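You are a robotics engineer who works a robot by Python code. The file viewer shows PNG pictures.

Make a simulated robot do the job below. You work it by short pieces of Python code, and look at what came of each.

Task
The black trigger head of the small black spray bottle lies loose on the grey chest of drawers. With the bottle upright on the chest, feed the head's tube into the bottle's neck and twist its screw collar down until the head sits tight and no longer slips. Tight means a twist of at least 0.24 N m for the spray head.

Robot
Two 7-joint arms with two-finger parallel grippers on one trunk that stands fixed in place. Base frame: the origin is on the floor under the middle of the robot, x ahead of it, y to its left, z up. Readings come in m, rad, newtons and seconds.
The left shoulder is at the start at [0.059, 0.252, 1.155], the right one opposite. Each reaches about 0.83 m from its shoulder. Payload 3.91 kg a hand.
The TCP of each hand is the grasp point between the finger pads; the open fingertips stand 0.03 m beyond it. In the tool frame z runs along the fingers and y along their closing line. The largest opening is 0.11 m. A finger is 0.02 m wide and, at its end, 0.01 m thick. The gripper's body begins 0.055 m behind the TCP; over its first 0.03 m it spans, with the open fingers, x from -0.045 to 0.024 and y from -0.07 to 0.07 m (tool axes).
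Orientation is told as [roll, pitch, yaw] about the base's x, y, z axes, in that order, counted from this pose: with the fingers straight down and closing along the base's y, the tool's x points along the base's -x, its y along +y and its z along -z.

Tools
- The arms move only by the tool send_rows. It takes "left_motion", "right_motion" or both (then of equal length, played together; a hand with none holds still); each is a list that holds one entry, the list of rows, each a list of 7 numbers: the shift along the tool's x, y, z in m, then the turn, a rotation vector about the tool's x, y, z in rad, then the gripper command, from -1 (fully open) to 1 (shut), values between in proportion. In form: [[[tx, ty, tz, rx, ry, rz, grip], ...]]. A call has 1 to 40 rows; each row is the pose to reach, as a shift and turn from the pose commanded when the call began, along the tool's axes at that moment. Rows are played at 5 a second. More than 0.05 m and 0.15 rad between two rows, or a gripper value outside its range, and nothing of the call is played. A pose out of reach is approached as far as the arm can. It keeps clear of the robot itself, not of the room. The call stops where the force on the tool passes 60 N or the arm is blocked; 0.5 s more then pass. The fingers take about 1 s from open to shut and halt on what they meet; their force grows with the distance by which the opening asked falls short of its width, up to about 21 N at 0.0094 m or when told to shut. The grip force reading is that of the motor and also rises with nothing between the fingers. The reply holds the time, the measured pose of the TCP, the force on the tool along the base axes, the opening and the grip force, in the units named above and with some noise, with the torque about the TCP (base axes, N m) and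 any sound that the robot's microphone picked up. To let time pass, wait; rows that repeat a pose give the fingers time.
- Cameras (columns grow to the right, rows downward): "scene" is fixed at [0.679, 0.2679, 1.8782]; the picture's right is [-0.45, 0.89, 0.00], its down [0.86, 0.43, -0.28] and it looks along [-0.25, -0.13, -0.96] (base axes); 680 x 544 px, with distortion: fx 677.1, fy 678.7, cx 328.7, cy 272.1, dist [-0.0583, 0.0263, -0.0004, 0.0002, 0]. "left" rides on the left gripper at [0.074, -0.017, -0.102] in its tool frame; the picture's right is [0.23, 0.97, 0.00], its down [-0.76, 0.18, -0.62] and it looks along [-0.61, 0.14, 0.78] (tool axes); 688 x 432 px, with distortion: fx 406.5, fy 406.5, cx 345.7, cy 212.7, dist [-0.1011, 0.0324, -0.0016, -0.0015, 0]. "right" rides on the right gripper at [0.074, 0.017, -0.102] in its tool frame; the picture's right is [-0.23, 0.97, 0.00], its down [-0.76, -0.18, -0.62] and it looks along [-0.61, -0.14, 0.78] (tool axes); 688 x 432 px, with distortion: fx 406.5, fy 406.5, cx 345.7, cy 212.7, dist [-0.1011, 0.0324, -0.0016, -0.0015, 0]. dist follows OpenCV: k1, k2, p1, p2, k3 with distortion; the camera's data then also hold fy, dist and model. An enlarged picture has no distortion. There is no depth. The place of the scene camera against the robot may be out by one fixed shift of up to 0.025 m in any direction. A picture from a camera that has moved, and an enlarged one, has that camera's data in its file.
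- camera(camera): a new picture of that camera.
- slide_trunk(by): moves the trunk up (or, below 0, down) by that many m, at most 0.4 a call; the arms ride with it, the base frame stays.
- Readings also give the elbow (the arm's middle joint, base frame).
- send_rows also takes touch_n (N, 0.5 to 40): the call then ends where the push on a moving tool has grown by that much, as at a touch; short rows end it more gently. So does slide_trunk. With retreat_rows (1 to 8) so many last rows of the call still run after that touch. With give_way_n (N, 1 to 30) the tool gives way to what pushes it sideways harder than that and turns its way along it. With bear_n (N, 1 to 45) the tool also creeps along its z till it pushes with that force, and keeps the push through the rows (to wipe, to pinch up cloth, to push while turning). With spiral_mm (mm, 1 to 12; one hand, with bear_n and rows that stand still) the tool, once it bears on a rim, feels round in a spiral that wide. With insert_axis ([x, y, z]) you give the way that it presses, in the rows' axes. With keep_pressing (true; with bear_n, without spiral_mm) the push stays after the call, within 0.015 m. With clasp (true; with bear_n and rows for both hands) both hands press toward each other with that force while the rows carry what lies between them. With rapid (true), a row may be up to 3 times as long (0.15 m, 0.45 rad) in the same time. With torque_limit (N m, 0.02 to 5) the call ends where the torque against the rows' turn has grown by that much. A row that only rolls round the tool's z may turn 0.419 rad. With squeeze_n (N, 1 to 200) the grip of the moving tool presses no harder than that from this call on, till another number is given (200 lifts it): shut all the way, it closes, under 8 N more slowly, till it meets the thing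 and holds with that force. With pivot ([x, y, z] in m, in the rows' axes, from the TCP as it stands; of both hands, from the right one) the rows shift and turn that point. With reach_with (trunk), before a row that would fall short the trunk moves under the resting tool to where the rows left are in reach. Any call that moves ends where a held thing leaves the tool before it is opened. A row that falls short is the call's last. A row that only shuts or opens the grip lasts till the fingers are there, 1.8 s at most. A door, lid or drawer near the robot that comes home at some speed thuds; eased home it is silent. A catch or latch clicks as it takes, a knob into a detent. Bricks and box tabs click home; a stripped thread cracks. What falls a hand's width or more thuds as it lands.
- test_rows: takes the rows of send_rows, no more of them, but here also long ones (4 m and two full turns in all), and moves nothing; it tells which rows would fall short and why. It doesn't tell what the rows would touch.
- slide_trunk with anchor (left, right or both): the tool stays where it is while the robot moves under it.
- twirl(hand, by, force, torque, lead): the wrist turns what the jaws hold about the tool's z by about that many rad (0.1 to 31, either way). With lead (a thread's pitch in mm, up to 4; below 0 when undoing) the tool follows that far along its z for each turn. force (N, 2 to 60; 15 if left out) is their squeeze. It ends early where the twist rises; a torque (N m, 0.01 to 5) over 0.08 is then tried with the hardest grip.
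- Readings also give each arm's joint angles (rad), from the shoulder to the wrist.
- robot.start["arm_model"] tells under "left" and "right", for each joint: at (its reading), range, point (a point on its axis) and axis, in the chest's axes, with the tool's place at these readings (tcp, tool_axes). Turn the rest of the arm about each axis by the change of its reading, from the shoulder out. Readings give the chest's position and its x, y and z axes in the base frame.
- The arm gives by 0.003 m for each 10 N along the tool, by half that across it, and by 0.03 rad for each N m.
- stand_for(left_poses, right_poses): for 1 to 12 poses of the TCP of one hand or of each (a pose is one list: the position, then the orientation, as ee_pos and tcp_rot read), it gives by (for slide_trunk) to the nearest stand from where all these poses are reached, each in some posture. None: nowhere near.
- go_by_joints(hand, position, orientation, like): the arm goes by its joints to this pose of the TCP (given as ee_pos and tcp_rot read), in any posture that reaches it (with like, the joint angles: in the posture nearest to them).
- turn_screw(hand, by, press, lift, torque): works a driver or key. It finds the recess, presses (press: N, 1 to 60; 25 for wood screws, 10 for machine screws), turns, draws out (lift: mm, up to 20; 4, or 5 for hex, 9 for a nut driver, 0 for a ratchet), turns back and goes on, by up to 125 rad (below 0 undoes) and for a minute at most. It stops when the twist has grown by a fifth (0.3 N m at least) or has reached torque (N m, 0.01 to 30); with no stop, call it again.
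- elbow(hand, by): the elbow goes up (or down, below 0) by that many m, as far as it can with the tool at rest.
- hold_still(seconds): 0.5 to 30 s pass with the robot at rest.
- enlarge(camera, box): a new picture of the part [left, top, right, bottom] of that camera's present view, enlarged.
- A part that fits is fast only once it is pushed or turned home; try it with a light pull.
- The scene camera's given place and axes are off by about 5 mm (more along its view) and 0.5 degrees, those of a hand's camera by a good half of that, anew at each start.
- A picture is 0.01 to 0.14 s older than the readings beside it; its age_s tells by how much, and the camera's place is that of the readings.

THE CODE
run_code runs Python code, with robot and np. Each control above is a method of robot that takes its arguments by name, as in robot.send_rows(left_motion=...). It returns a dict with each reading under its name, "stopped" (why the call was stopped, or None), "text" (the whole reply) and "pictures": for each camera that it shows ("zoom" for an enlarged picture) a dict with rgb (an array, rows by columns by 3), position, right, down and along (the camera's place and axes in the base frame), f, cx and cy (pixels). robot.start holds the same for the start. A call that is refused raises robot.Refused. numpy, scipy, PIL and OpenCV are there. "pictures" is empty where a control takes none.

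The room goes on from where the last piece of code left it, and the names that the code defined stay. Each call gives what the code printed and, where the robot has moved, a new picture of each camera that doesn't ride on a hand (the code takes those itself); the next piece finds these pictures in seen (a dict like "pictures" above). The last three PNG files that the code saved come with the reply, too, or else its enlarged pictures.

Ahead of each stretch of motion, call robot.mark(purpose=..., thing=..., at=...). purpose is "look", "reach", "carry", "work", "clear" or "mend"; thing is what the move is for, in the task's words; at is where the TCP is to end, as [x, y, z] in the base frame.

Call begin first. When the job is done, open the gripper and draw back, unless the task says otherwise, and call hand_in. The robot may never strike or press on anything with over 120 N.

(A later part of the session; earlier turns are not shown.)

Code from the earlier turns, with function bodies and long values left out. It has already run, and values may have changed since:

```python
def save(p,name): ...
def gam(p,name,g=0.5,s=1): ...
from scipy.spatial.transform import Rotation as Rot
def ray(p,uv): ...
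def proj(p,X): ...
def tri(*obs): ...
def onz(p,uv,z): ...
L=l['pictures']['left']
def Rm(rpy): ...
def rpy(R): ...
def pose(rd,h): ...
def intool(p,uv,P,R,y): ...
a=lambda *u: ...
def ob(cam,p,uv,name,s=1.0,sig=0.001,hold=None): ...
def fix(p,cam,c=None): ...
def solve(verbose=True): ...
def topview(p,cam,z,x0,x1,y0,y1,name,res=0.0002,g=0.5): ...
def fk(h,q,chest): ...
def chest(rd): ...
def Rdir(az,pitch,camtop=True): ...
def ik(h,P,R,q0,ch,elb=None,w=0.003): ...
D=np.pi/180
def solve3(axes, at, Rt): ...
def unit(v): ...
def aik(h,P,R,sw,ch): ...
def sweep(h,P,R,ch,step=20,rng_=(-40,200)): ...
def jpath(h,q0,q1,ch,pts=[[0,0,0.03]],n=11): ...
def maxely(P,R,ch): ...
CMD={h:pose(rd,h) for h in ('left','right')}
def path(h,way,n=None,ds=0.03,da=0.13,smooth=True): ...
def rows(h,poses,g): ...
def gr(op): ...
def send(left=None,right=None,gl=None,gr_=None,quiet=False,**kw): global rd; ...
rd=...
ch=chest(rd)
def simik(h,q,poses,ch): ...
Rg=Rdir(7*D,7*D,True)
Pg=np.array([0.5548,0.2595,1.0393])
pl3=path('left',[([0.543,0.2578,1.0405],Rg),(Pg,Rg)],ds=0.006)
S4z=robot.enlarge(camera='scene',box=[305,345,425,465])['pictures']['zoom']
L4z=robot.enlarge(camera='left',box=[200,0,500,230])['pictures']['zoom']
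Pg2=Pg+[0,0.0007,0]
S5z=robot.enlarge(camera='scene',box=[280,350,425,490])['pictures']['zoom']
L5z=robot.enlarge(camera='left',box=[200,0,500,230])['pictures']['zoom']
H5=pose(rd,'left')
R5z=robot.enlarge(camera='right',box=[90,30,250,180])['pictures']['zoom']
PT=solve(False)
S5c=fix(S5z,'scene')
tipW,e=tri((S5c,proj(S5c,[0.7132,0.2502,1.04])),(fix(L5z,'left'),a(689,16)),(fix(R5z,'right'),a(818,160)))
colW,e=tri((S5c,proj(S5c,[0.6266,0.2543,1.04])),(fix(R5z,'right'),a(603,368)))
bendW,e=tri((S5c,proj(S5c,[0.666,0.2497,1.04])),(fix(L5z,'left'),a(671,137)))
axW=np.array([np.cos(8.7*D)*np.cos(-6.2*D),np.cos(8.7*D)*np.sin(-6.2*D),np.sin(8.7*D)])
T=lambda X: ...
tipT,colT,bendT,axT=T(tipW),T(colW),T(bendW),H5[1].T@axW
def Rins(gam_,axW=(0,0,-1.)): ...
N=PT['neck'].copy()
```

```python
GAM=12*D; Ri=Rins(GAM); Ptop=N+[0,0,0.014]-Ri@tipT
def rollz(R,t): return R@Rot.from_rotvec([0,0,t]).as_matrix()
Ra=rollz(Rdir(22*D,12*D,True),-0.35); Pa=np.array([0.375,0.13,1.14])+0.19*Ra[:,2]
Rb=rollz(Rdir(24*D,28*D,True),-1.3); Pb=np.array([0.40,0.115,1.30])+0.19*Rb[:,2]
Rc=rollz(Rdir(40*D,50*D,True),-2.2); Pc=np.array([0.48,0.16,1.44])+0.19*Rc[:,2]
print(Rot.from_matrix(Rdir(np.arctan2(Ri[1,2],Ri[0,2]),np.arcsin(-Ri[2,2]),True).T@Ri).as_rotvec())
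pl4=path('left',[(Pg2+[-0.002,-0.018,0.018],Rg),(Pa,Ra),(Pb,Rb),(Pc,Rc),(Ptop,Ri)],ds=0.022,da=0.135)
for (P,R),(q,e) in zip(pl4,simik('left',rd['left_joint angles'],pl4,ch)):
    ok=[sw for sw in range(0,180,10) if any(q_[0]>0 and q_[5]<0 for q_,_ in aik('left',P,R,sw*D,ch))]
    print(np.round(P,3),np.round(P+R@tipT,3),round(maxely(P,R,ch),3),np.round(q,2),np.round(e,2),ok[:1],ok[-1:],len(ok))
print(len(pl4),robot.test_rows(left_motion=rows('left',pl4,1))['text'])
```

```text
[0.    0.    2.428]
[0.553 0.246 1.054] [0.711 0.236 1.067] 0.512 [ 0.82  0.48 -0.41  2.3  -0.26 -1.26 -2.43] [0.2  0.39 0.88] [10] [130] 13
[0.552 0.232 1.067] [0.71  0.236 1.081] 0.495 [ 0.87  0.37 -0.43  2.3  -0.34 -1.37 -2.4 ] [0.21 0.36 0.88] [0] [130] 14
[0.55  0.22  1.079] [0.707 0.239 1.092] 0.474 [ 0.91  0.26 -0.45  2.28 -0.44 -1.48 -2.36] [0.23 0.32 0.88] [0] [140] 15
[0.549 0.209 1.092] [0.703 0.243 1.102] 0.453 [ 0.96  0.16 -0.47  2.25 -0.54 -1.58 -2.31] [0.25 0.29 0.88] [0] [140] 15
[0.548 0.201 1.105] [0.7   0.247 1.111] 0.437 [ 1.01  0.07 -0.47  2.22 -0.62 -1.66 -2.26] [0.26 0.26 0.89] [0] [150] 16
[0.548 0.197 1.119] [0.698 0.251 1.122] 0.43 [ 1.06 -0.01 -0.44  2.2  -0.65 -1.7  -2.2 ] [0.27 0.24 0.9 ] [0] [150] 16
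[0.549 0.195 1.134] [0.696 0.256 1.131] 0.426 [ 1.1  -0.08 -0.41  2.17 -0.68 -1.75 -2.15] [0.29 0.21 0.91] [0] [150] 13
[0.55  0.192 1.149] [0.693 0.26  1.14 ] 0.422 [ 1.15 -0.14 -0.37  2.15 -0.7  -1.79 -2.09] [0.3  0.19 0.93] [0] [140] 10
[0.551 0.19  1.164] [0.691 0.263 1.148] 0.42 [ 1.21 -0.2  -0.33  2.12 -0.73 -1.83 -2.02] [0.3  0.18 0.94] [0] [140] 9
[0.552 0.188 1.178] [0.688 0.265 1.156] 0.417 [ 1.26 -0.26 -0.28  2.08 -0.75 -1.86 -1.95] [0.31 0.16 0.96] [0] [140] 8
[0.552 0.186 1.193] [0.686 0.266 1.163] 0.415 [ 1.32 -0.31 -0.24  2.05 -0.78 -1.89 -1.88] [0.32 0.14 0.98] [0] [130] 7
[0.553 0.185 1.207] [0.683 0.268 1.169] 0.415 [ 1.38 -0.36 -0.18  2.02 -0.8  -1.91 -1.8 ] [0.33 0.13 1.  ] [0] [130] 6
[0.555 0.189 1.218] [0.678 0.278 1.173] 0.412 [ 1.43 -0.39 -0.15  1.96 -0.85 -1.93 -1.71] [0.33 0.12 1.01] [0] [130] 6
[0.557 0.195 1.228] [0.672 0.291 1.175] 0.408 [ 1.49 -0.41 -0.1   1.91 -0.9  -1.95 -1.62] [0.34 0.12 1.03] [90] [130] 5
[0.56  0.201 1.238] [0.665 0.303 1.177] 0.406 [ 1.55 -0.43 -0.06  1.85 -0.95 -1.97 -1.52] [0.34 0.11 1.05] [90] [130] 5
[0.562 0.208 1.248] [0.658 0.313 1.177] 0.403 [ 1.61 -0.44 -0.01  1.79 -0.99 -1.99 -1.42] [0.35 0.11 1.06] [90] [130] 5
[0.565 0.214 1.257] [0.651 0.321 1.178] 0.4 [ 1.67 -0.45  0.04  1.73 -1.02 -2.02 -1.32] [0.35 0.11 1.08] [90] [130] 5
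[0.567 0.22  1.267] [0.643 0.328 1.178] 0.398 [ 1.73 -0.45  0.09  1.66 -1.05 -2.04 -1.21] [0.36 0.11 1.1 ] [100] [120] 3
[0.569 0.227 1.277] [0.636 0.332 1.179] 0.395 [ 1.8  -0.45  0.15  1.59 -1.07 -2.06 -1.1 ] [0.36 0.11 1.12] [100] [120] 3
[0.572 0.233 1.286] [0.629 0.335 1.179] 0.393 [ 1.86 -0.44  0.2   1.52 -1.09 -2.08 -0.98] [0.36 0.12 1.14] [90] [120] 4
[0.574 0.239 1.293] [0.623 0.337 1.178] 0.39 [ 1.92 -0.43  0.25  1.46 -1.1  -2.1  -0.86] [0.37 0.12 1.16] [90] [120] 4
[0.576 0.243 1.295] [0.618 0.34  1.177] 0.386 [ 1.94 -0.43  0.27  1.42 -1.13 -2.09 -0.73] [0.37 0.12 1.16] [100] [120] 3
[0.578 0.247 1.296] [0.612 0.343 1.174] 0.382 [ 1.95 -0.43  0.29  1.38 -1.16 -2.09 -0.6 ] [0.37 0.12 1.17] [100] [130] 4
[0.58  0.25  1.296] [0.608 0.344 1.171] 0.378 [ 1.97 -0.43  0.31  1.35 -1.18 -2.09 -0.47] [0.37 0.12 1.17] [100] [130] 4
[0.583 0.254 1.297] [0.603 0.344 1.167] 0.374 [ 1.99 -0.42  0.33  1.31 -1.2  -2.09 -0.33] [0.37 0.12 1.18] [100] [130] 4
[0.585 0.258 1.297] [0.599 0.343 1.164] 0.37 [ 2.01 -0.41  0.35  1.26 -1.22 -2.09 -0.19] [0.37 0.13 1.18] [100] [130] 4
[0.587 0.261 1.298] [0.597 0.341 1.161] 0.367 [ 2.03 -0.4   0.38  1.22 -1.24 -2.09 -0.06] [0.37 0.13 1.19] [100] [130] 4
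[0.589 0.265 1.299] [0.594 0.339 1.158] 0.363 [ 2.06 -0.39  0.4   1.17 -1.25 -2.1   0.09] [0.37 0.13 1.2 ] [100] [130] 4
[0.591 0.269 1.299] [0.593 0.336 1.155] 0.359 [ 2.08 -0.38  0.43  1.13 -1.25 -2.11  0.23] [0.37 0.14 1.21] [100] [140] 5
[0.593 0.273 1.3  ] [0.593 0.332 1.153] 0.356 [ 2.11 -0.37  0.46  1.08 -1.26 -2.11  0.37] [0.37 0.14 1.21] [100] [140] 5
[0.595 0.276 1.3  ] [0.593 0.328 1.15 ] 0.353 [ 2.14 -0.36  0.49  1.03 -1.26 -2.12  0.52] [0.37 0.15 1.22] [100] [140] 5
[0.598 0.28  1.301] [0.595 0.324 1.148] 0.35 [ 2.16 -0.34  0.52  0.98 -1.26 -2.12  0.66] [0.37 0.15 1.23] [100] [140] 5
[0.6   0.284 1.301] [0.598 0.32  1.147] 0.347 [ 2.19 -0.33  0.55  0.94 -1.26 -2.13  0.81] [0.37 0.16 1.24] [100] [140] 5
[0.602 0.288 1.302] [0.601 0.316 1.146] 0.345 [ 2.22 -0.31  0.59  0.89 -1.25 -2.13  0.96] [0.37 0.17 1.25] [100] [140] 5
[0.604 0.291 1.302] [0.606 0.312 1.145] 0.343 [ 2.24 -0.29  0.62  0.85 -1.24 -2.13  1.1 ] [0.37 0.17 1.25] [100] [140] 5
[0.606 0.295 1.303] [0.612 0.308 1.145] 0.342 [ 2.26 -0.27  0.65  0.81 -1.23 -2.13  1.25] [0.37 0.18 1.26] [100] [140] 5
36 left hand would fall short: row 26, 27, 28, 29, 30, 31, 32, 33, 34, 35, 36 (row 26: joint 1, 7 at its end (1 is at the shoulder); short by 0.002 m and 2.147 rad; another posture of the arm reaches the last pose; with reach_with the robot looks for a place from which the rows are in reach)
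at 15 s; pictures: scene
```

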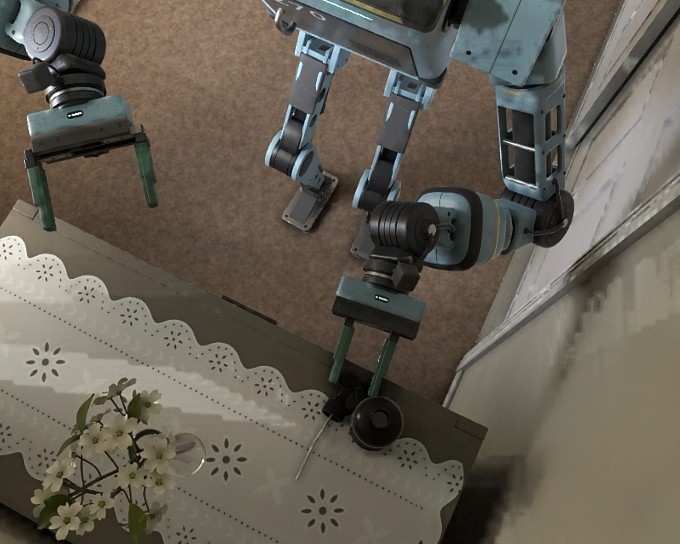

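```python
Ra=rollz(Rdir(15*D,10*D,True),-1.1); Pa=np.array([0.378,0.095,1.20])+0.19*Ra[:,2]
pl4=path('left',[(Pg2+[-0.002,-0.018,0.018],Rg),(Pa,Ra)],ds=0.022,da=0.135)
def show(pl,q0):
    for (P,R),(q,e) in zip(pl,simik('left',q0,pl,ch)):
        ok=[sw for sw in range(0,180,10) if any(q_[0]>0 and q_[5]<0 for q_,_ in aik('left',P,R,sw*D,ch))]
        print(np.round(P,3),np.round(P+R@tipT,3),round(maxely(P,R,ch),3),np.round(q,2),np.round(e,2),ok[:1],ok[-1:],len(ok))
show(pl4,rd['left_joint angles'])
print(len(pl4),robot.test_rows(left_motion=rows('left',pl4,1))['text'])
sweep('left',Pa,Ra,ch)
qa=[q for q,_ in aik('left',Pa,Ra,105*D,ch) if q[0]>0 and q[5]<0][0]
keep=CMD['left']; CMD['left']=(Pa,Ra)
Rb=rollz(Rdir(22*D,35*D,True),-2.4); Pb=np.array([0.44,0.15,1.38])+0.19*Rb[:,2]
pl5=path('left',[(Pb,Rb),(Ptop,Ri)],ds=0.025,da=0.135); CMD['left']=keep
show(pl5,qa)
```

```text
[0.554 0.246 1.054] [0.712 0.237 1.067] 0.513 [ 0.82  0.48 -0.41  2.3  -0.26 -1.25 -2.43] [0.2  0.39 0.88] [10] [130] 13
[0.553 0.234 1.067] [0.711 0.23  1.083] 0.503 [ 0.85  0.4  -0.41  2.3  -0.29 -1.31 -2.39] [0.21 0.37 0.88] [0] [130] 14
[0.554 0.222 1.08 ] [0.712 0.226 1.099] 0.492 [ 0.88  0.31 -0.41  2.3  -0.33 -1.35 -2.33] [0.22 0.34 0.88] [0] [130] 14
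[0.555 0.211 1.092] [0.712 0.222 1.113] 0.48 [ 0.91  0.23 -0.4   2.29 -0.37 -1.39 -2.27] [0.23 0.31 0.87] [0] [140] 15
[0.555 0.2   1.105] [0.711 0.218 1.127] 0.468 [ 0.93  0.14 -0.4   2.27 -0.42 -1.43 -2.21] [0.24 0.29 0.88] [0] [140] 15
[0.556 0.188 1.117] [0.711 0.215 1.139] 0.455 [ 0.96  0.06 -0.4   2.26 -0.48 -1.46 -2.14] [0.25 0.26 0.88] [0] [140] 15
[0.557 0.177 1.13 ] [0.71  0.212 1.151] 0.442 [ 0.99 -0.03 -0.4   2.23 -0.53 -1.48 -2.07] [0.26 0.23 0.89] [0] [150] 16
[0.557 0.166 1.142] [0.709 0.208 1.161] 0.429 [ 1.02 -0.1  -0.39  2.21 -0.58 -1.5  -1.99] [0.26 0.21 0.89] [0] [150] 16
[0.558 0.155 1.155] [0.708 0.204 1.171] 0.416 [ 1.05 -0.18 -0.39  2.18 -0.64 -1.52 -1.9 ] [0.27 0.18 0.9 ] [0] [150] 16
[0.559 0.143 1.167] [0.707 0.199 1.18 ] 0.403 [ 1.08 -0.26 -0.38  2.15 -0.69 -1.54 -1.82] [0.27 0.16 0.92] [0] [150] 16
10 every row is in reach
   0 [ 1.07 -0.28 -0.36  2.15  2.43  1.51  1.3 ] [0.27  0.148 0.916]
   0 [ 1.07 -0.28 -0.36  2.15 -0.71 -1.51 -1.84] [0.27  0.148 0.916]
   20 [ 1.2  -0.02 -0.53  2.15  2.59  1.7   1.55] [0.308 0.231 0.932]
   20 [ 1.2  -0.02 -0.53  2.15 -0.55 -1.7  -1.59] [0.308 0.231 0.932]
   40 [ 1.38  0.22 -0.73  2.15  2.8   1.84  1.85] [0.338 0.305 0.978]
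   40 [ 1.38  0.22 -0.73  2.15 -0.34 -1.84 -1.3 ] [0.338 0.305 0.978]
   60 [ 1.61  0.41 -1.    2.15 -0.1  -1.91 -0.97] [0.356 0.363 1.048]
   80 [ 1.92  0.53 -1.32  2.15  0.16 -1.9  -0.64] [0.36  0.396 1.134]
   100 [ 2.26  0.55 -1.69  2.15 -2.74  1.81  2.82] [0.349 0.401 1.226]
   100 [ 2.26  0.55 -1.69  2.15  0.4  -1.81 -0.32] [0.349 0.401 1.226]
   120 [ 2.59  0.47 -2.03  2.15  0.59 -1.66 -0.04] [0.325 0.378 1.312]
   140 [ 2.85  0.3  -2.32  2.15 -2.4   1.46 -2.93] [0.291 0.329 1.382]
   140 [ 2.85  0.3  -2.32  2.15  0.74 -1.46  0.21] [0.291 0.329 1.382]
[0.561 0.149 1.177] [0.706 0.215 1.183] 0.402 [ 2.33  0.55 -1.72  2.12  0.49 -1.8  -0.18] [0.34 0.4  1.25] [0] [140] 15
[0.563 0.155 1.186] [0.704 0.229 1.185] 0.402 [ 2.32  0.55 -1.66  2.09  0.53 -1.82 -0.11] [0.34 0.4  1.24] [0] [140] 15
[0.566 0.162 1.196] [0.702 0.242 1.186] 0.403 [ 2.31  0.56 -1.6   2.06  0.57 -1.84 -0.03] [0.34 0.4  1.24] [0] [140] 13
[0.568 0.168 1.206] [0.7   0.254 1.186] 0.404 [ 2.3   0.56 -1.55  2.03  0.61 -1.86  0.04] [0.34 0.4  1.24] [0] [140] 11
[0.571 0.174 1.215] [0.697 0.264 1.185] 0.405 [ 2.29  0.56 -1.49  2.    0.65 -1.87  0.11] [0.34 0.4  1.24] [0] [130] 9
[0.573 0.18  1.225] [0.695 0.273 1.184] 0.407 [ 2.28  0.57 -1.43  1.96  0.69 -1.89  0.18] [0.34 0.41 1.24] [0] [130] 8
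[0.575 0.186 1.235] [0.692 0.28  1.183] 0.409 [ 2.27  0.57 -1.38  1.92  0.73 -1.9   0.25] [0.34 0.41 1.24] [0] [130] 8
[0.578 0.192 1.244] [0.689 0.286 1.182] 0.411 [ 2.26  0.57 -1.32  1.88  0.76 -1.91  0.31] [0.34 0.41 1.24] [0] [130] 7
[0.58  0.198 1.254] [0.686 0.29  1.181] 0.414 [ 2.26  0.56 -1.27  1.84  0.8  -1.92  0.38] [0.34 0.41 1.24] [0] [130] 7
[0.582 0.204 1.263] [0.684 0.293 1.18 ] 0.416 [ 2.25  0.56 -1.22  1.79  0.83 -1.92  0.46] [0.34 0.41 1.24] [80] [120] 5
[0.584 0.209 1.27 ] [0.68  0.296 1.178] 0.417 [ 2.24  0.56 -1.18  1.75  0.85 -1.94  0.54] [0.34 0.4  1.23] [80] [120] 5
[0.586 0.215 1.273] [0.674 0.306 1.177] 0.411 [ 2.25  0.54 -1.17  1.71  0.83 -1.98  0.63] [0.35 0.4  1.24] [80] [120] 5
[0.587 0.22  1.275] [0.666 0.313 1.174] 0.406 [ 2.25  0.51 -1.16  1.67  0.81 -2.03  0.73] [0.35 0.39 1.24] [80] [120] 5
[0.589 0.226 1.277] [0.659 0.32  1.171] 0.4 [ 2.25  0.49 -1.15  1.63  0.8  -2.07  0.82] [0.35 0.39 1.24] [90] [130] 5
[0.59  0.231 1.279] [0.652 0.325 1.168] 0.394 [ 2.24  0.47 -1.14  1.58  0.78 -2.11  0.91] [0.36 0.38 1.24] [90] [130] 5
[0.591 0.236 1.281] [0.645 0.329 1.164] 0.389 [ 2.24  0.45 -1.12  1.53  0.77 -2.15  1.  ] [0.36 0.37 1.24] [90] [130] 5
[0.593 0.242 1.283] [0.638 0.332 1.161] 0.384 [ 2.24  0.43 -1.1   1.47  0.76 -2.18  1.09] [0.36 0.37 1.24] [90] [130] 5
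[0.594 0.247 1.285] [0.631 0.334 1.158] 0.379 [ 2.24  0.41 -1.08  1.41  0.75 -2.21  1.18] [0.36 0.36 1.24] [100] [130] 4
[0.595 0.252 1.287] [0.626 0.334 1.154] 0.374 [ 2.25  0.39 -1.06  1.35  0.74 -2.24  1.26] [0.36 0.35 1.24] [100] [130] 4
[0.597 0.258 1.289] [0.621 0.333 1.152] 0.369 [ 2.25  0.37 -1.03  1.29  0.73 -2.26  1.35] [0.37 0.35 1.24] [100] [130] 4
[0.598 0.263 1.291] [0.616 0.331 1.149] 0.365 [ 2.25  0.35 -1.01  1.22  0.71 -2.28  1.43] [0.37 0.34 1.25] [100] [140] 5
[0.599 0.268 1.293] [0.613 0.329 1.147] 0.36 [ 2.26  0.33 -0.98  1.16  0.7  -2.29  1.52] [0.37 0.34 1.25] [100] [140] 5
[0.601 0.274 1.295] [0.61  0.325 1.145] 0.356 [ 2.26  0.32 -0.95  1.09  0.69 -2.31  1.6 ] [0.37 0.33 1.25] [100] [140] 5
[0.602 0.279 1.297] [0.609 0.321 1.144] 0.352 [ 2.27  0.3  -0.92  1.02  0.68 -2.31  1.69] [0.37 0.33 1.26] [100] [140] 5
[0.603 0.284 1.299] [0.609 0.317 1.144] 0.349 [ 2.28  0.29 -0.88  0.95  0.67 -2.32  1.78] [0.37 0.32 1.26] [100] [140] 5
[0.605 0.29  1.301] [0.61  0.313 1.144] 0.345 [ 2.29  0.27 -0.85  0.88  0.66 -2.31  1.87] [0.37 0.32 1.26] [100] [140] 5
[0.606 0.295 1.303] [0.612 0.308 1.145] 0.342 [ 2.31  0.26 -0.81  0.81  0.66 -2.31  1.96] [0.37 0.32 1.27] [100] [140] 5
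at 15 s; pictures: scene
```

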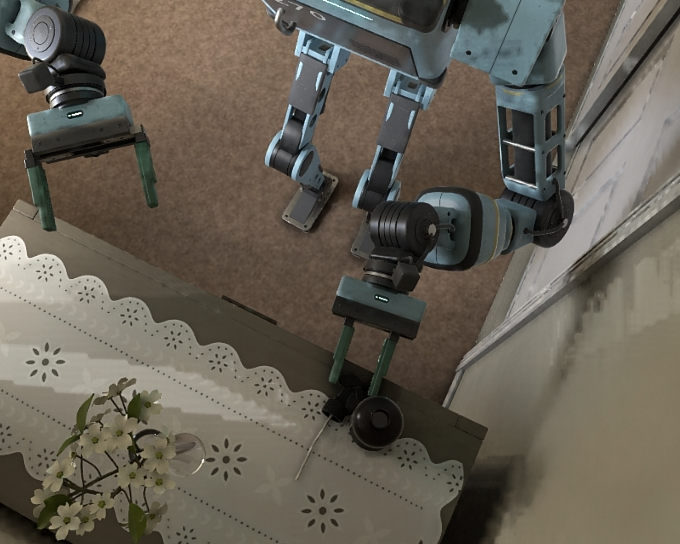

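```python
robot.mark(purpose='carry',thing='black trigger head',at=Ptop.tolist())
GH=gr(0.024)
send(pl4,None,GH,quiet=True); print(rd['stopped'],rd['left_elbow'],rd['left_opening'],rd['left_ee_pos'])
if not rd['stopped'] and rd['left_opening']>0.035:
    rd=robot.elbow(hand='left',by=float(1.345-rd['left_elbow'][2])); print(rd['text'])
L6z=robot.enlarge(camera='left',box=[200,0,500,230])['pictures']['zoom']; gam(L6z,'L6z.png',0.55,1.5); H6=pose(rd,'left')
S6z=robot.enlarge(camera='scene',box=[200,300,360,470])['pictures']['zoom']; gam(S6z,'S6z.png',0.55,1.5)
```

```text
None [0.2792, 0.1734, 0.9186] 0.0404 [0.5593, 0.1448, 1.1678]
Traceback (most recent call last):
  File "code27", line 6, in <module>
    rd=robot.elbow(hand='left',by=float(1.345-rd['left_elbow'][2])); print(rd['text'])
Refused: 0.4264 is not a number from -0.4 to 0.4
at 18 s; pictures: scene
```

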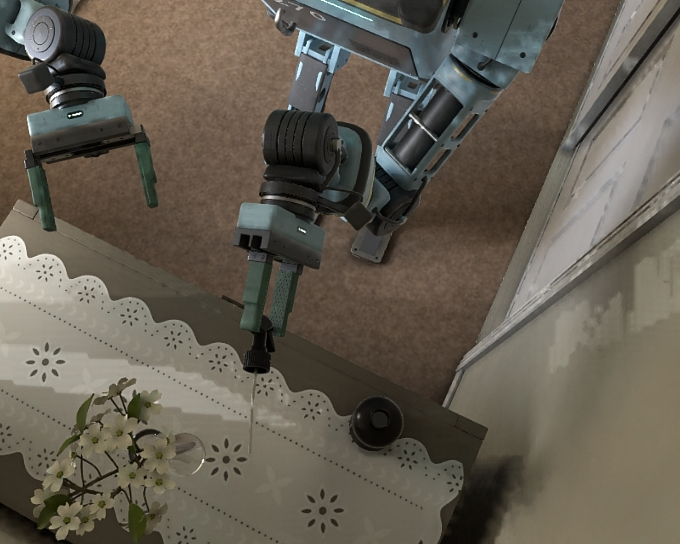

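```python
rd=robot.elbow(hand='left',by=0.4); print(rd['text'])
L6z=robot.enlarge(camera='left',box=[200,0,500,230])['pictures']['zoom']; gam(L6z,'L6z.png',0.55,1.5); H6=pose(rd,'left')
S6z=robot.enlarge(camera='scene',box=[200,300,360,470])['pictures']['zoom']; gam(S6z,'S6z.png',0.55,1.5)
for X in (tipT,bendT,colT): print(proj(fix(S6z,'scene'),H6[0]+H6[1]@X)*1.5,proj(fix(L6z,'left'),H6[0]+H6[1]@X)*1.5)
```

```text
clock: 20.8
left_ee_pos: [0.5592, 0.145, 1.1674]
left_tcp_rot: [1.371, 0.465, -1.397]
left_ft_force: [0.1, 0.2, -0.3]
left_ft_torque: [-0.01, 0.01, -0.01]
left_opening: 0.0404
left_finger_force: 20.9
left_joint angles: [2.438, 0.518, -1.881, 2.149, 0.506, -1.738, -0.164]
left_elbow: [0.3374, 0.3915, 1.2737]
left hand out of reach, approached as far as the arm can: row 1
right_ee_pos: [0.5288, -0.0962, 1.1705]
right_tcp_rot: [0.006, 1.394, -2.432]
right_ft_force: [0.6, -0.1, 0.3]
right_ft_torque: [-0.02, 0.0, 0.01]
right_opening: 0.1098
right_finger_force: 0.2
right_joint angles: [1.915, 0.932, -1.297, 2.248, -2.541, 0.71, 1.045]
right_elbow: [0.2817, -0.4994, 1.1405]
trunk travel left (down, up): [-0.417, 0.097]
chest position: [0.0411, 0.0003, 1.162]
chest axes: [[0.9063, 0.0, -0.4227], [0.0, 1.0, -0.0001], [0.4227, 0.0001, 0.9063]]
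stops so far: 1
[364.1329 739.1045] [689.5973   8.5304]
[377.5767 514.0142] [671.8811 126.8993]
[396.044  334.8098] [618.7766 257.059 ]
at 21 s; pictures: scene, L6z.png, S6z.png
```

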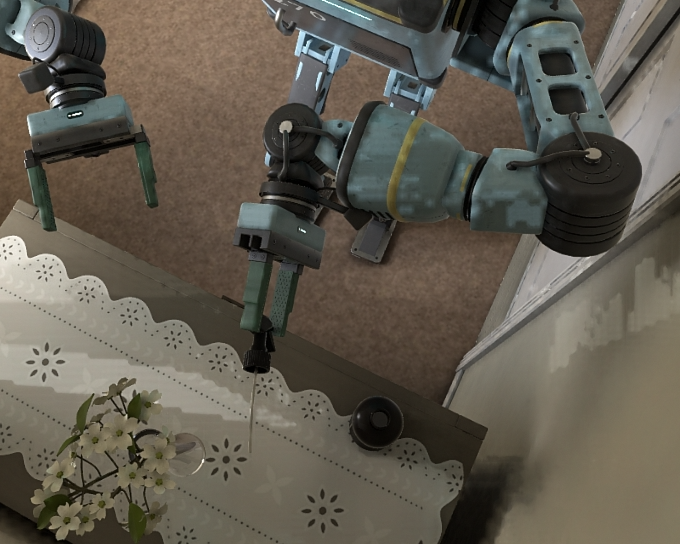

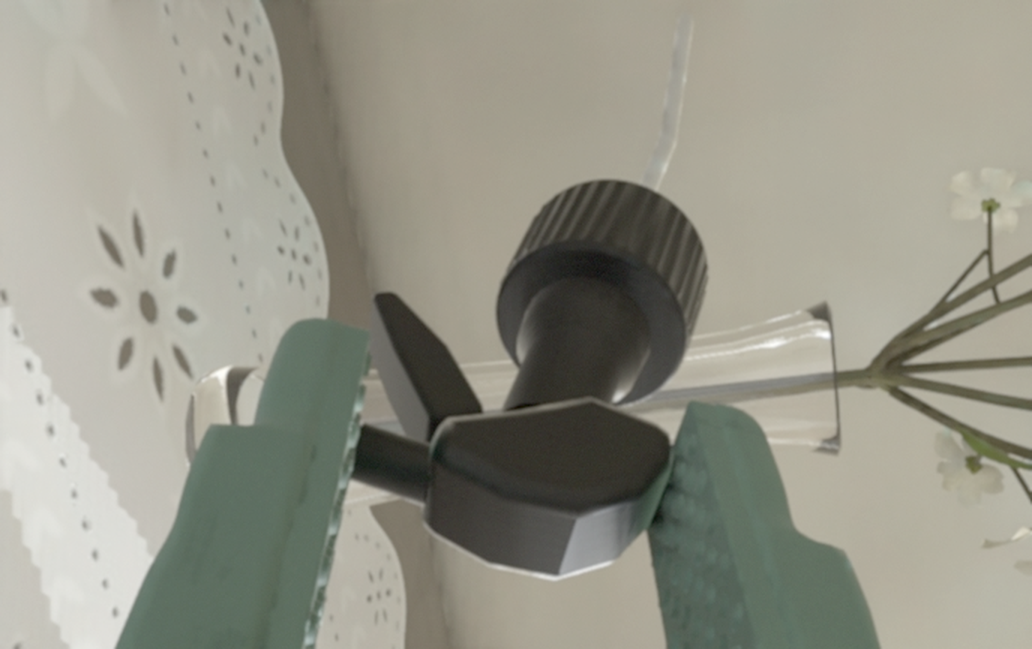

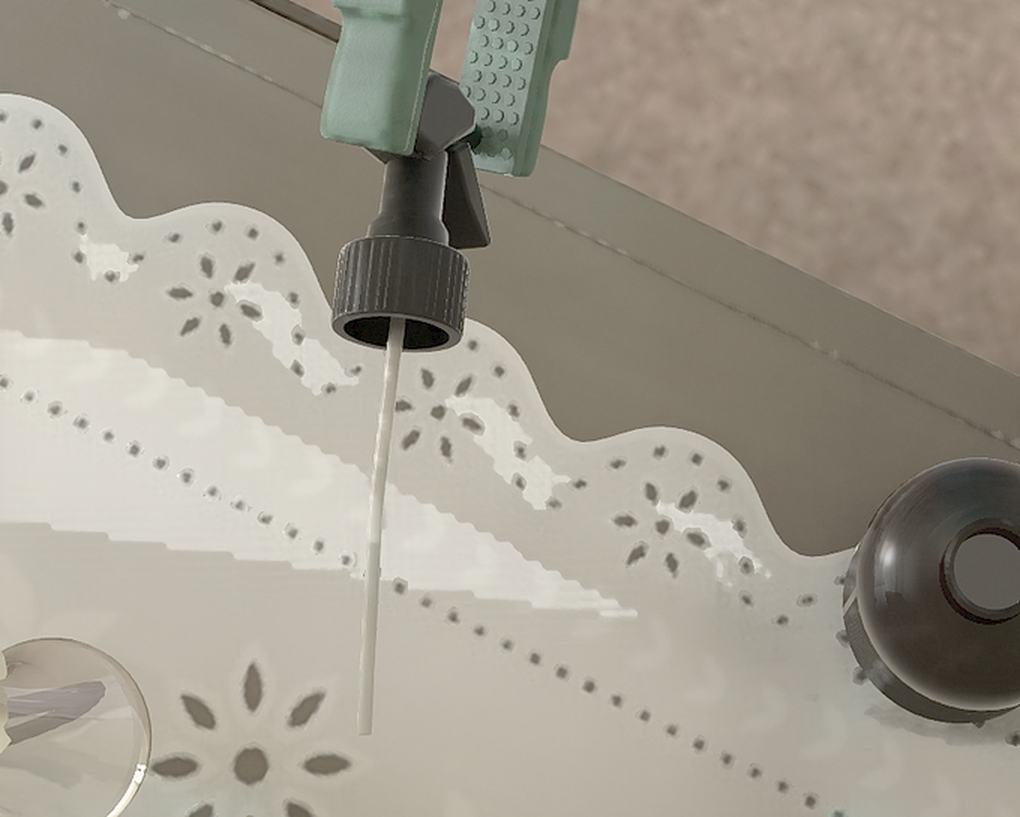

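```python
CMD['left']=(Pa,Ra)
Rb=rollz(Rdir(22*D,38*D,True),-2.4); Pb=np.array([0.45,0.145,1.39])+0.19*Rb[:,2]
pl5=path('left',[(Pb,Rb),(Ptop,Ri)],ds=0.025,da=0.135)
PHI=50*D; Rh=Rdir(PHI,0,True); uh=Rh[:,2]
Phold=np.r_[N[:2],1.08]-0.012*uh
Pv2=np.r_[N[:2],1.135]-0.13*uh
nr=len(pl5)-9
pr2=[CMD['right']]*9+path('right',[(Pv2,Rh)],n=nr)
print(max(maxely(P,R,ch) for P,R in pl5),len(pl5))
print(robot.test_rows(left_motion=rows('left',pl5,GH),right_motion=rows('right',pr2,-1))['text'])
print(simik('right',rd['right_joint angles'],pr2+[(Phold,Rh)],ch)[-2:])
print(robot.test_rows(left_motion=rows('left',pl5+pl5[-1:]*1,GH),right_motion=rows('right',pr2+[(Phold,Rh)],-1))['text'])
def handcam(h,P,R):
    s=1 if h=='left' else -1; q=dict(L); q['position']=P+R@[0.074,-0.017*s,-0.102]
    q['right']=R@[0.2253*s,0.9743,0]; q['down']=R@[-0.7633,0.1763*s,-0.6216]; q['along']=R@[-0.6056,0.1402*s,0.7833]; return fix(q,h)
for P in (Pv2,Phold): print(proj(handcam('right',P,Rh),[N+[0,0,0.02],N,N-[0,0,0.015]]))
print(proj(handcam('left',Ptop,Ri),[N+[0,0,0.014],N]))
```

```text
0.40813623453495274 27
left hand would fall short: row 26, 27 (row 26: joint 7 at its end (1 is at the shoulder); short by 0.001 m and 1.222 rad; another posture of the arm reaches the last pose; with reach_with the robot looks for a place from which the rows are in reach)
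right hand would fall short: row 22, 23, 24, 25, 26, 27 (row 22: joint 5 at its end (1 is at the shoulder); short by 0.012 m and 0.017 rad; the last pose is in reach with the trunk moved by 0.05 m; with reach_with the robot looks for a place from which the rows are in reach)
[(array([ 1.7268,  0.0438, -1.3385,  1.694 , -3.127 ,  0.7465,  1.2062]), array([ 0.3817, -0.2376,  1.068 ])), (array([ 1.6726, -0.2973, -1.3143,  0.9999, -3.3152,  0.3726,  1.2618]), array([ 0.3541, -0.1269,  1.0593]))]
left hand would fall short: row 26, 27, 28 (row 26: joint 7 at its end (1 is at the shoulder); short by 0.001 m and 1.222 rad; another posture of the arm reaches the last pose; with reach_with the robot looks for a place from which the rows are in reach)
right hand would fall short: row 22, 23, 24, 25, 26, 27, 28 (row 22: joint 5 at its end (1 is at the shoulder); short by 0.012 m and 0.017 rad; another posture of the arm reaches the last pose; with reach_with the robot looks for a place from which the rows are in reach)
[[342.5657  32.3031]
 [350.8078  67.1737]
 [356.487   91.3515]]
[[283.3356 -65.8052]
 [306.9256  18.3114]
 [321.8808  71.8973]]
[[410.7305   6.5522]
 [415.041   -3.0788]]
at 21 s; pictures: scene
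```

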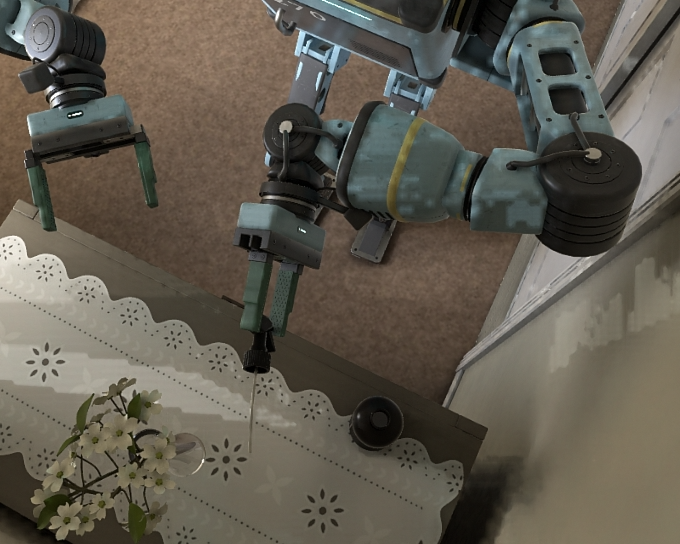

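```python
def rows(h,poses,g):
    P0,R0_=CMD[h]; g=np.broadcast_to(g,len(poses)); out=[]; prev=np.zeros(3)
    for (P,R),gg in zip(poses,g):
        v=Rot.from_matrix(R0_.T@R).as_rotvec(); n=np.linalg.norm(v)
        if n>1e-6: v=min([v+k*2*np.pi*v/n for k in (-1,0,1)],key=lambda w:np.linalg.norm(w-prev))
        prev=v; out.append([*map(float,R0_.T@(P-P0)),*map(float,v),float(gg)])
    return [out]
print(robot.test_rows(left_motion=rows('left',pl5,GH))['text'])
for phi in (40,50,60,70):
  for pit in (0,5,10):
    R=Rdir(phi*D,pit*D,True); P=np.r_[N[:2],1.08]-0.012*R[:,2]; P2=np.r_[N[:2],1.135]-0.13*R[:,2]
    print(phi,pit,[(sw,round(q[4],2),round(q[5],2)) for sw in range(30,150,15) for q,e in aik('right',P,R,sw*D,ch) if q[0]>0 and q[4]<-1.5],'|',[(sw,round(q[4],2),round(q[5],2)) for sw in range(30,150,15) for q,e in aik('right',P2,R,sw*D,ch) if q[0]>0 and q[4]<-1.5])
```

```text
every row is in reach
40 0 [] | []
40 5 [] | []
40 10 [(120, np.float64(-2.86), np.float64(0.59))] | [(90, np.float64(-2.85), np.float64(1.05)), (105, np.float64(-2.8), np.float64(0.99)), (120, np.float64(-2.76), np.float64(0.92)), (135, np.float64(-2.75), np.float64(0.84))]
50 0 [] | []
50 5 [] | []
50 10 [(45, np.float64(-2.84), np.float64(0.54)), (60, np.float64(-2.83), np.float64(0.5)), (75, np.float64(-2.84), np.float64(0.46))] | [(30, np.float64(-2.86), np.float64(1.05)), (45, np.float64(-2.81), np.float64(0.98)), (60, np.float64(-2.78), np.float64(0.92)), (75, np.float64(-2.76), np.float64(0.84)), (90, np.float64(-2.78), np.float64(0.77)), (105, np.float64(-2.82), np.float64(0.7))]
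60 0 [(30, np.float64(-2.28), np.float64(0.31)), (45, np.float64(-2.36), np.float64(0.22)), (60, np.float64(-2.66), np.float64(0.15))] | [(30, np.float64(-2.57), np.float64(0.68)), (45, np.float64(-2.63), np.float64(0.58)), (60, np.float64(-2.76), np.float64(0.49))]
60 5 [(30, np.float64(-2.37), np.float64(0.43)), (45, np.float64(-2.36), np.float64(0.34)), (60, np.float64(-2.43), np.float64(0.26)), (75, np.float64(-2.66), np.float64(0.18))] | [(30, np.float64(-2.55), np.float64(0.82)), (45, np.float64(-2.55), np.float64(0.71)), (60, np.float64(-2.59), np.float64(0.6)), (75, np.float64(-2.7), np.float64(0.5))]
60 10 [(45, np.float64(-2.35), np.float64(0.45)), (60, np.float64(-2.31), np.float64(0.36)), (75, np.float64(-2.33), np.float64(0.27)), (90, np.float64(-2.49), np.float64(0.19))] | [(30, np.float64(-2.53), np.float64(0.94)), (45, np.float64(-2.48), np.float64(0.83)), (60, np.float64(-2.46), np.float64(0.71)), (75, np.float64(-2.49), np.float64(0.58)), (90, np.float64(-2.58), np.float64(0.47)), (105, np.float64(-2.79), np.float64(0.39))]
70 0 [(30, np.float64(-1.59), np.float64(0.43)), (90, np.float64(-2.58), np.float64(-0.19)), (105, np.float64(-2.03), np.float64(-0.27)), (120, np.float64(-1.7), np.float64(-0.37))] | [(30, np.float64(-2.06), np.float64(0.66)), (45, np.float64(-2.0), np.float64(0.5)), (60, np.float64(-1.98), np.float64(0.33)), (75, np.float64(-2.14), np.float64(0.17))]
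70 5 [(30, np.float64(-1.79), np.float64(0.5)), (45, np.float64(-1.58), np.float64(0.4)), (105, np.float64(-2.37), np.float64(-0.19)), (120, np.float64(-1.89), np.float64(-0.28)), (135, np.float64(-1.6), np.float64(-0.38))] | [(30, np.float64(-2.12), np.float64(0.78)), (45, np.float64(-2.04), np.float64(0.62)), (60, np.float64(-1.98), np.float64(0.46)), (75, np.float64(-1.97), np.float64(0.29)), (90, np.float64(-2.22), np.float64(0.13))]
70 10 [(45, np.float64(-1.73), np.float64(0.48)), (60, np.float64(-1.51), np.float64(0.38)), (120, np.float64(-2.28), np.float64(-0.21)), (135, np.float64(-1.85), np.float64(-0.3))] | [(30, np.float64(-2.15), np.float64(0.9)), (45, np.float64(-2.05), np.float64(0.74)), (60, np.float64(-1.95), np.float64(0.58)), (75, np.float64(-1.87), np.float64(0.41)), (90, np.float64(-1.83), np.float64(0.24)), (105, np.float64(-2.09), np.float64(0.07))]
at 21 s; pictures: scene
```

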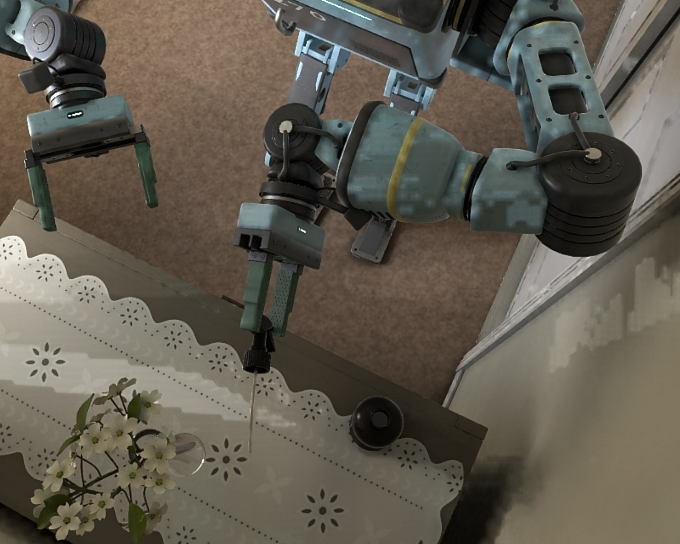

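```python
PHI=58*D; Rh=Rdir(PHI,8*D,True); uh=np.array([np.cos(PHI),np.sin(PHI),0])
Phold=np.r_[N[:2],1.08]-0.010*uh
Pv2=np.r_[N[:2],1.14]-0.115*uh
pr2=[CMD['right']]*9+path('right',[(Pv2,Rh)],n=nr)
t=robot.test_rows(left_motion=rows('left',pl5+pl5[-1:],GH),right_motion=rows('right',pr2+[(Phold,Rh)],-1))['text']; print(t)
if t=='every row is in reach':
    send(pl5,pr2,GH,-1)
    R7=robot.camera(camera='right')['pictures']['right']; gam(R7,'R7.png',0.6,1.5); H7=pose(rd,'left')
    R7z=robot.enlarge(camera='right',box=[270,0,430,110])['pictures']['zoom']; gam(R7z,'R7z.png',0.6,1.5)
    L7z=robot.enlarge(camera='left',box=[300,0,500,130])['pictures']['zoom']; gam(L7z,'L7z.png',0.55,1.5)
    for X in (H7[0]+H7[1]@tipT,N): print(proj(fix(R7z,'right'),X)*1.5,proj(fix(L7z,'left'),X)*1.5)
```

```text
every row is in reach
clock: 26.6
left_ee_pos: [0.6051, 0.2965, 1.301]
left_tcp_rot: [-0.243, -0.265, 1.854]
left_ft_force: [0.5, 0.4, -0.1]
left_ft_torque: [-0.04, -0.01, -0.01]
left_opening: 0.0403
left_finger_force: 21.0
left_joint angles: [2.609, 0.372, -1.674, 0.831, 1.525, -2.012, 2.159]
left_elbow: [0.3238, 0.3429, 1.3334]
right_ee_pos: [0.5495, 0.2129, 1.1399]
right_tcp_rot: [-0.005, 1.433, -2.137]
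right_ft_force: [-0.2, 0.2, 0.7]
right_ft_torque: [0.0, 0.0, 0.01]
right_opening: 0.1098
right_finger_force: 0.2
right_joint angles: [1.888, 0.072, -1.398, 1.567, -2.7, 0.553, 1.004]
right_elbow: [0.391, -0.245, 1.1211]
left joints allow a turn about the tool's z of: [5.061, -0.698]
right joints allow a turn about the tool's z of: [2.269, -4.363]
trunk travel left (down, up): [-0.417, 0.097]
chest position: [0.041, 0.0003, 1.162]
chest axes: [[0.9063, 0.0, -0.4226], [0.0, 1.0, -0.0001], [0.4226, 0.0001, 0.9063]]
stops so far: 1
[481.9255 213.8837] [567.4266  46.6996]
[523.1208 335.8222] [582.415   -3.5536]
at 27 s; pictures: scene, R7.png, R7z.png, L7z.png
```

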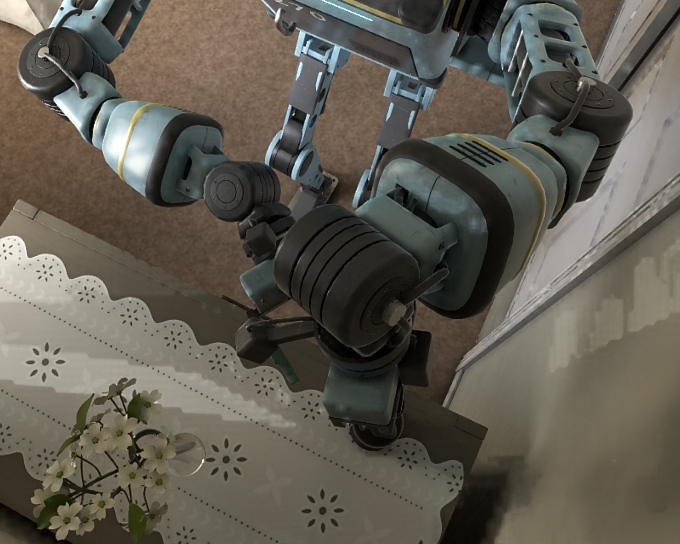

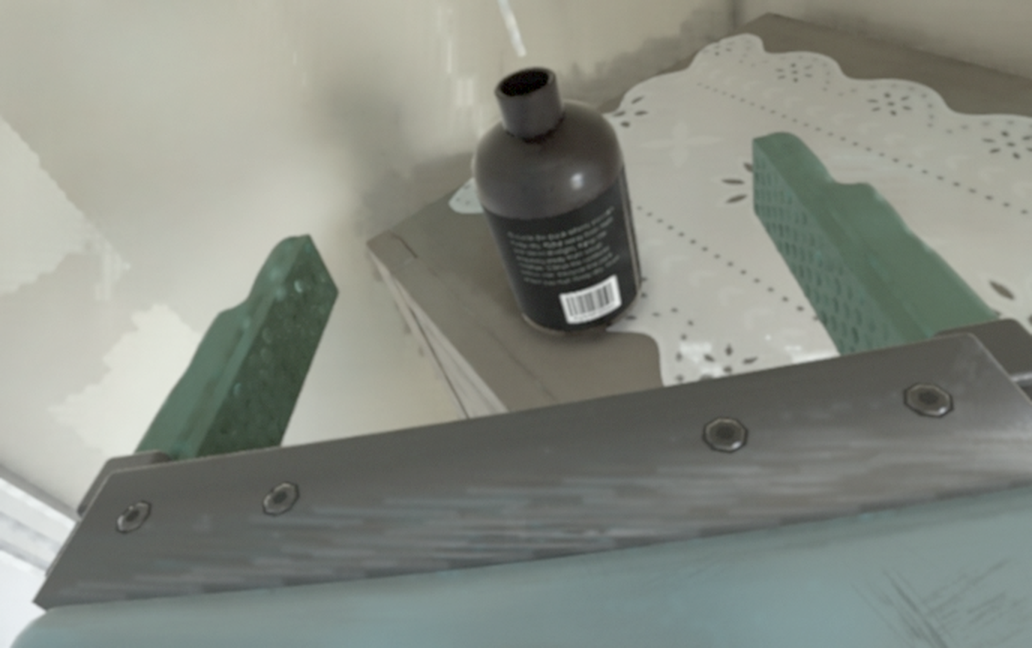

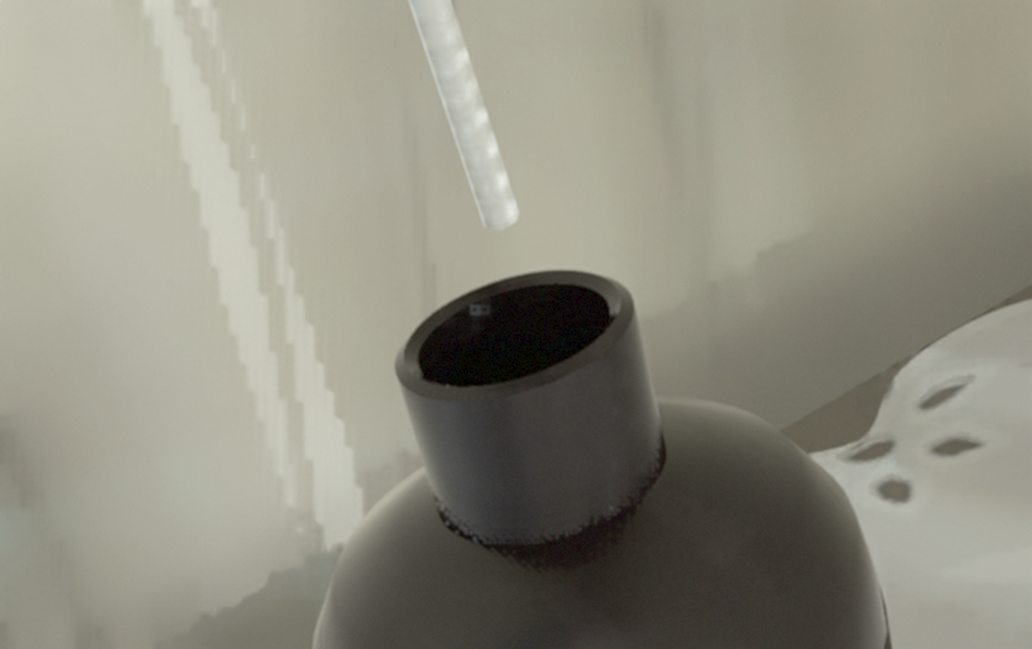

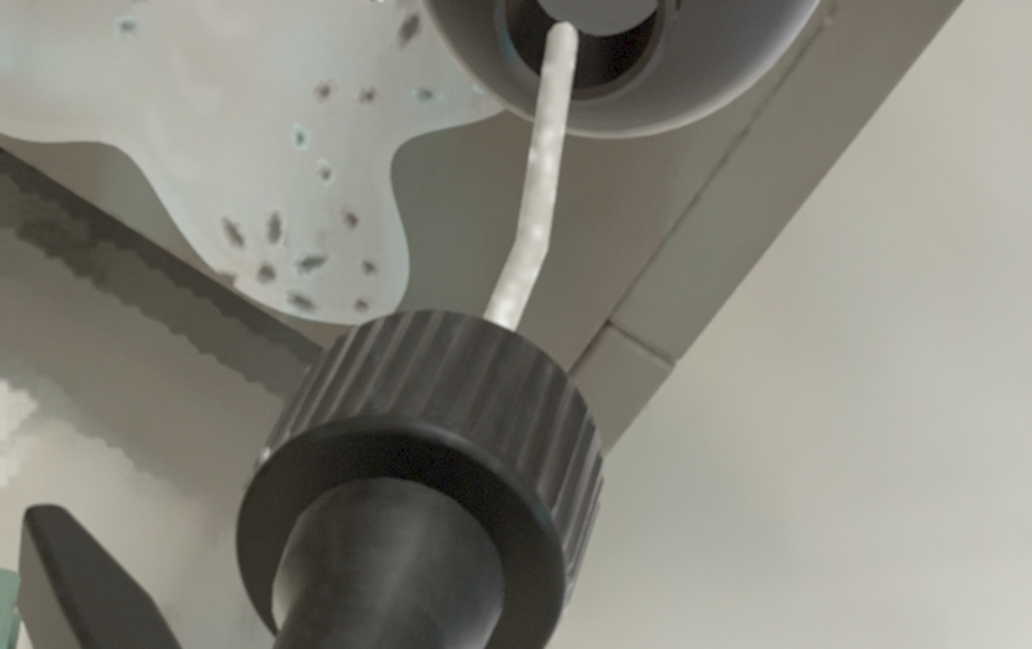

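```python
ob('right',R7z,(515,333),'neck',1.5,0.002); ob('right',R7,(367,243),'corner',1.5,0.003)
PT=solve(False); print(PT['neck']); N=PT['neck'].copy()
Pabove=N+[0,0,0.011]-Ri@colT
robot.mark(purpose='carry',thing="head's tube into the bottle's neck",at=(Pabove-[0,0,0.02]).tolist())
pl6=path('left',[(Ptop-[0,0,0.025],Ri),(Pabove+[0,0,0.025],Ri),(Pabove,Ri)],ds=0.008)
send(pl6,None,GH,touch_n=3)
H8=pose(rd,'left')
R8z=robot.enlarge(camera='right',box=[270,0,430,110])['pictures']['zoom']; gam(R8z,'R8z.png',0.6,1.5)
L8z=robot.enlarge(camera='left',box=[200,0,500,230])['pictures']['zoom']; gam(L8z,'L8z.png',0.55,1.5)
for X in (H8[0]+H8[1]@colT,N): print(proj(fix(R8z,'right'),X)*1.5,proj(fix(L8z,'left'),X)*1.5)
```

```text
[0.6113 0.3077 1.1314]
clock: 30.5
left_ee_pos: [0.6116, 0.2979, 1.2111]
left_tcp_rot: [-0.243, -0.267, 1.85]
left_ft_force: [-0.8, 0.0, -0.6]
left_ft_torque: [0.01, 0.01, -0.01]
left_opening: 0.0403
left_finger_force: 20.7
left_joint angles: [2.532, 0.511, -1.765, 1.138, 1.587, -1.862, 2.347]
left_elbow: [0.3275, 0.3898, 1.3015]
right_ee_pos: [0.549, 0.2127, 1.1396]
right_tcp_rot: [-0.007, 1.434, -2.138]
right_ft_force: [0.1, 0.4, -0.2]
right_ft_torque: [0.02, -0.02, 0.0]
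right_opening: 0.1098
right_finger_force: 0.0
right_joint angles: [1.887, 0.072, -1.396, 1.571, -2.704, 0.557, 1.004]
right_elbow: [0.3891, -0.2462, 1.1216]
left joints allow a turn about the tool's z of: [5.236, -0.524]
trunk travel left (down, up): [-0.417, 0.097]
chest position: [0.0411, 0.0003, 1.1619]
chest axes: [[0.9062, 0.0, -0.4229], [0.0, 1.0, -0.0001], [0.4229, 0.0001, 0.9062]]
stops so far: 1
[498.8434 229.7772] [612.7194 262.5165]
[519.2866 327.803 ] [632.0702 230.7111]
at 31 s; pictures: scene, R8z.png, L8z.png
```

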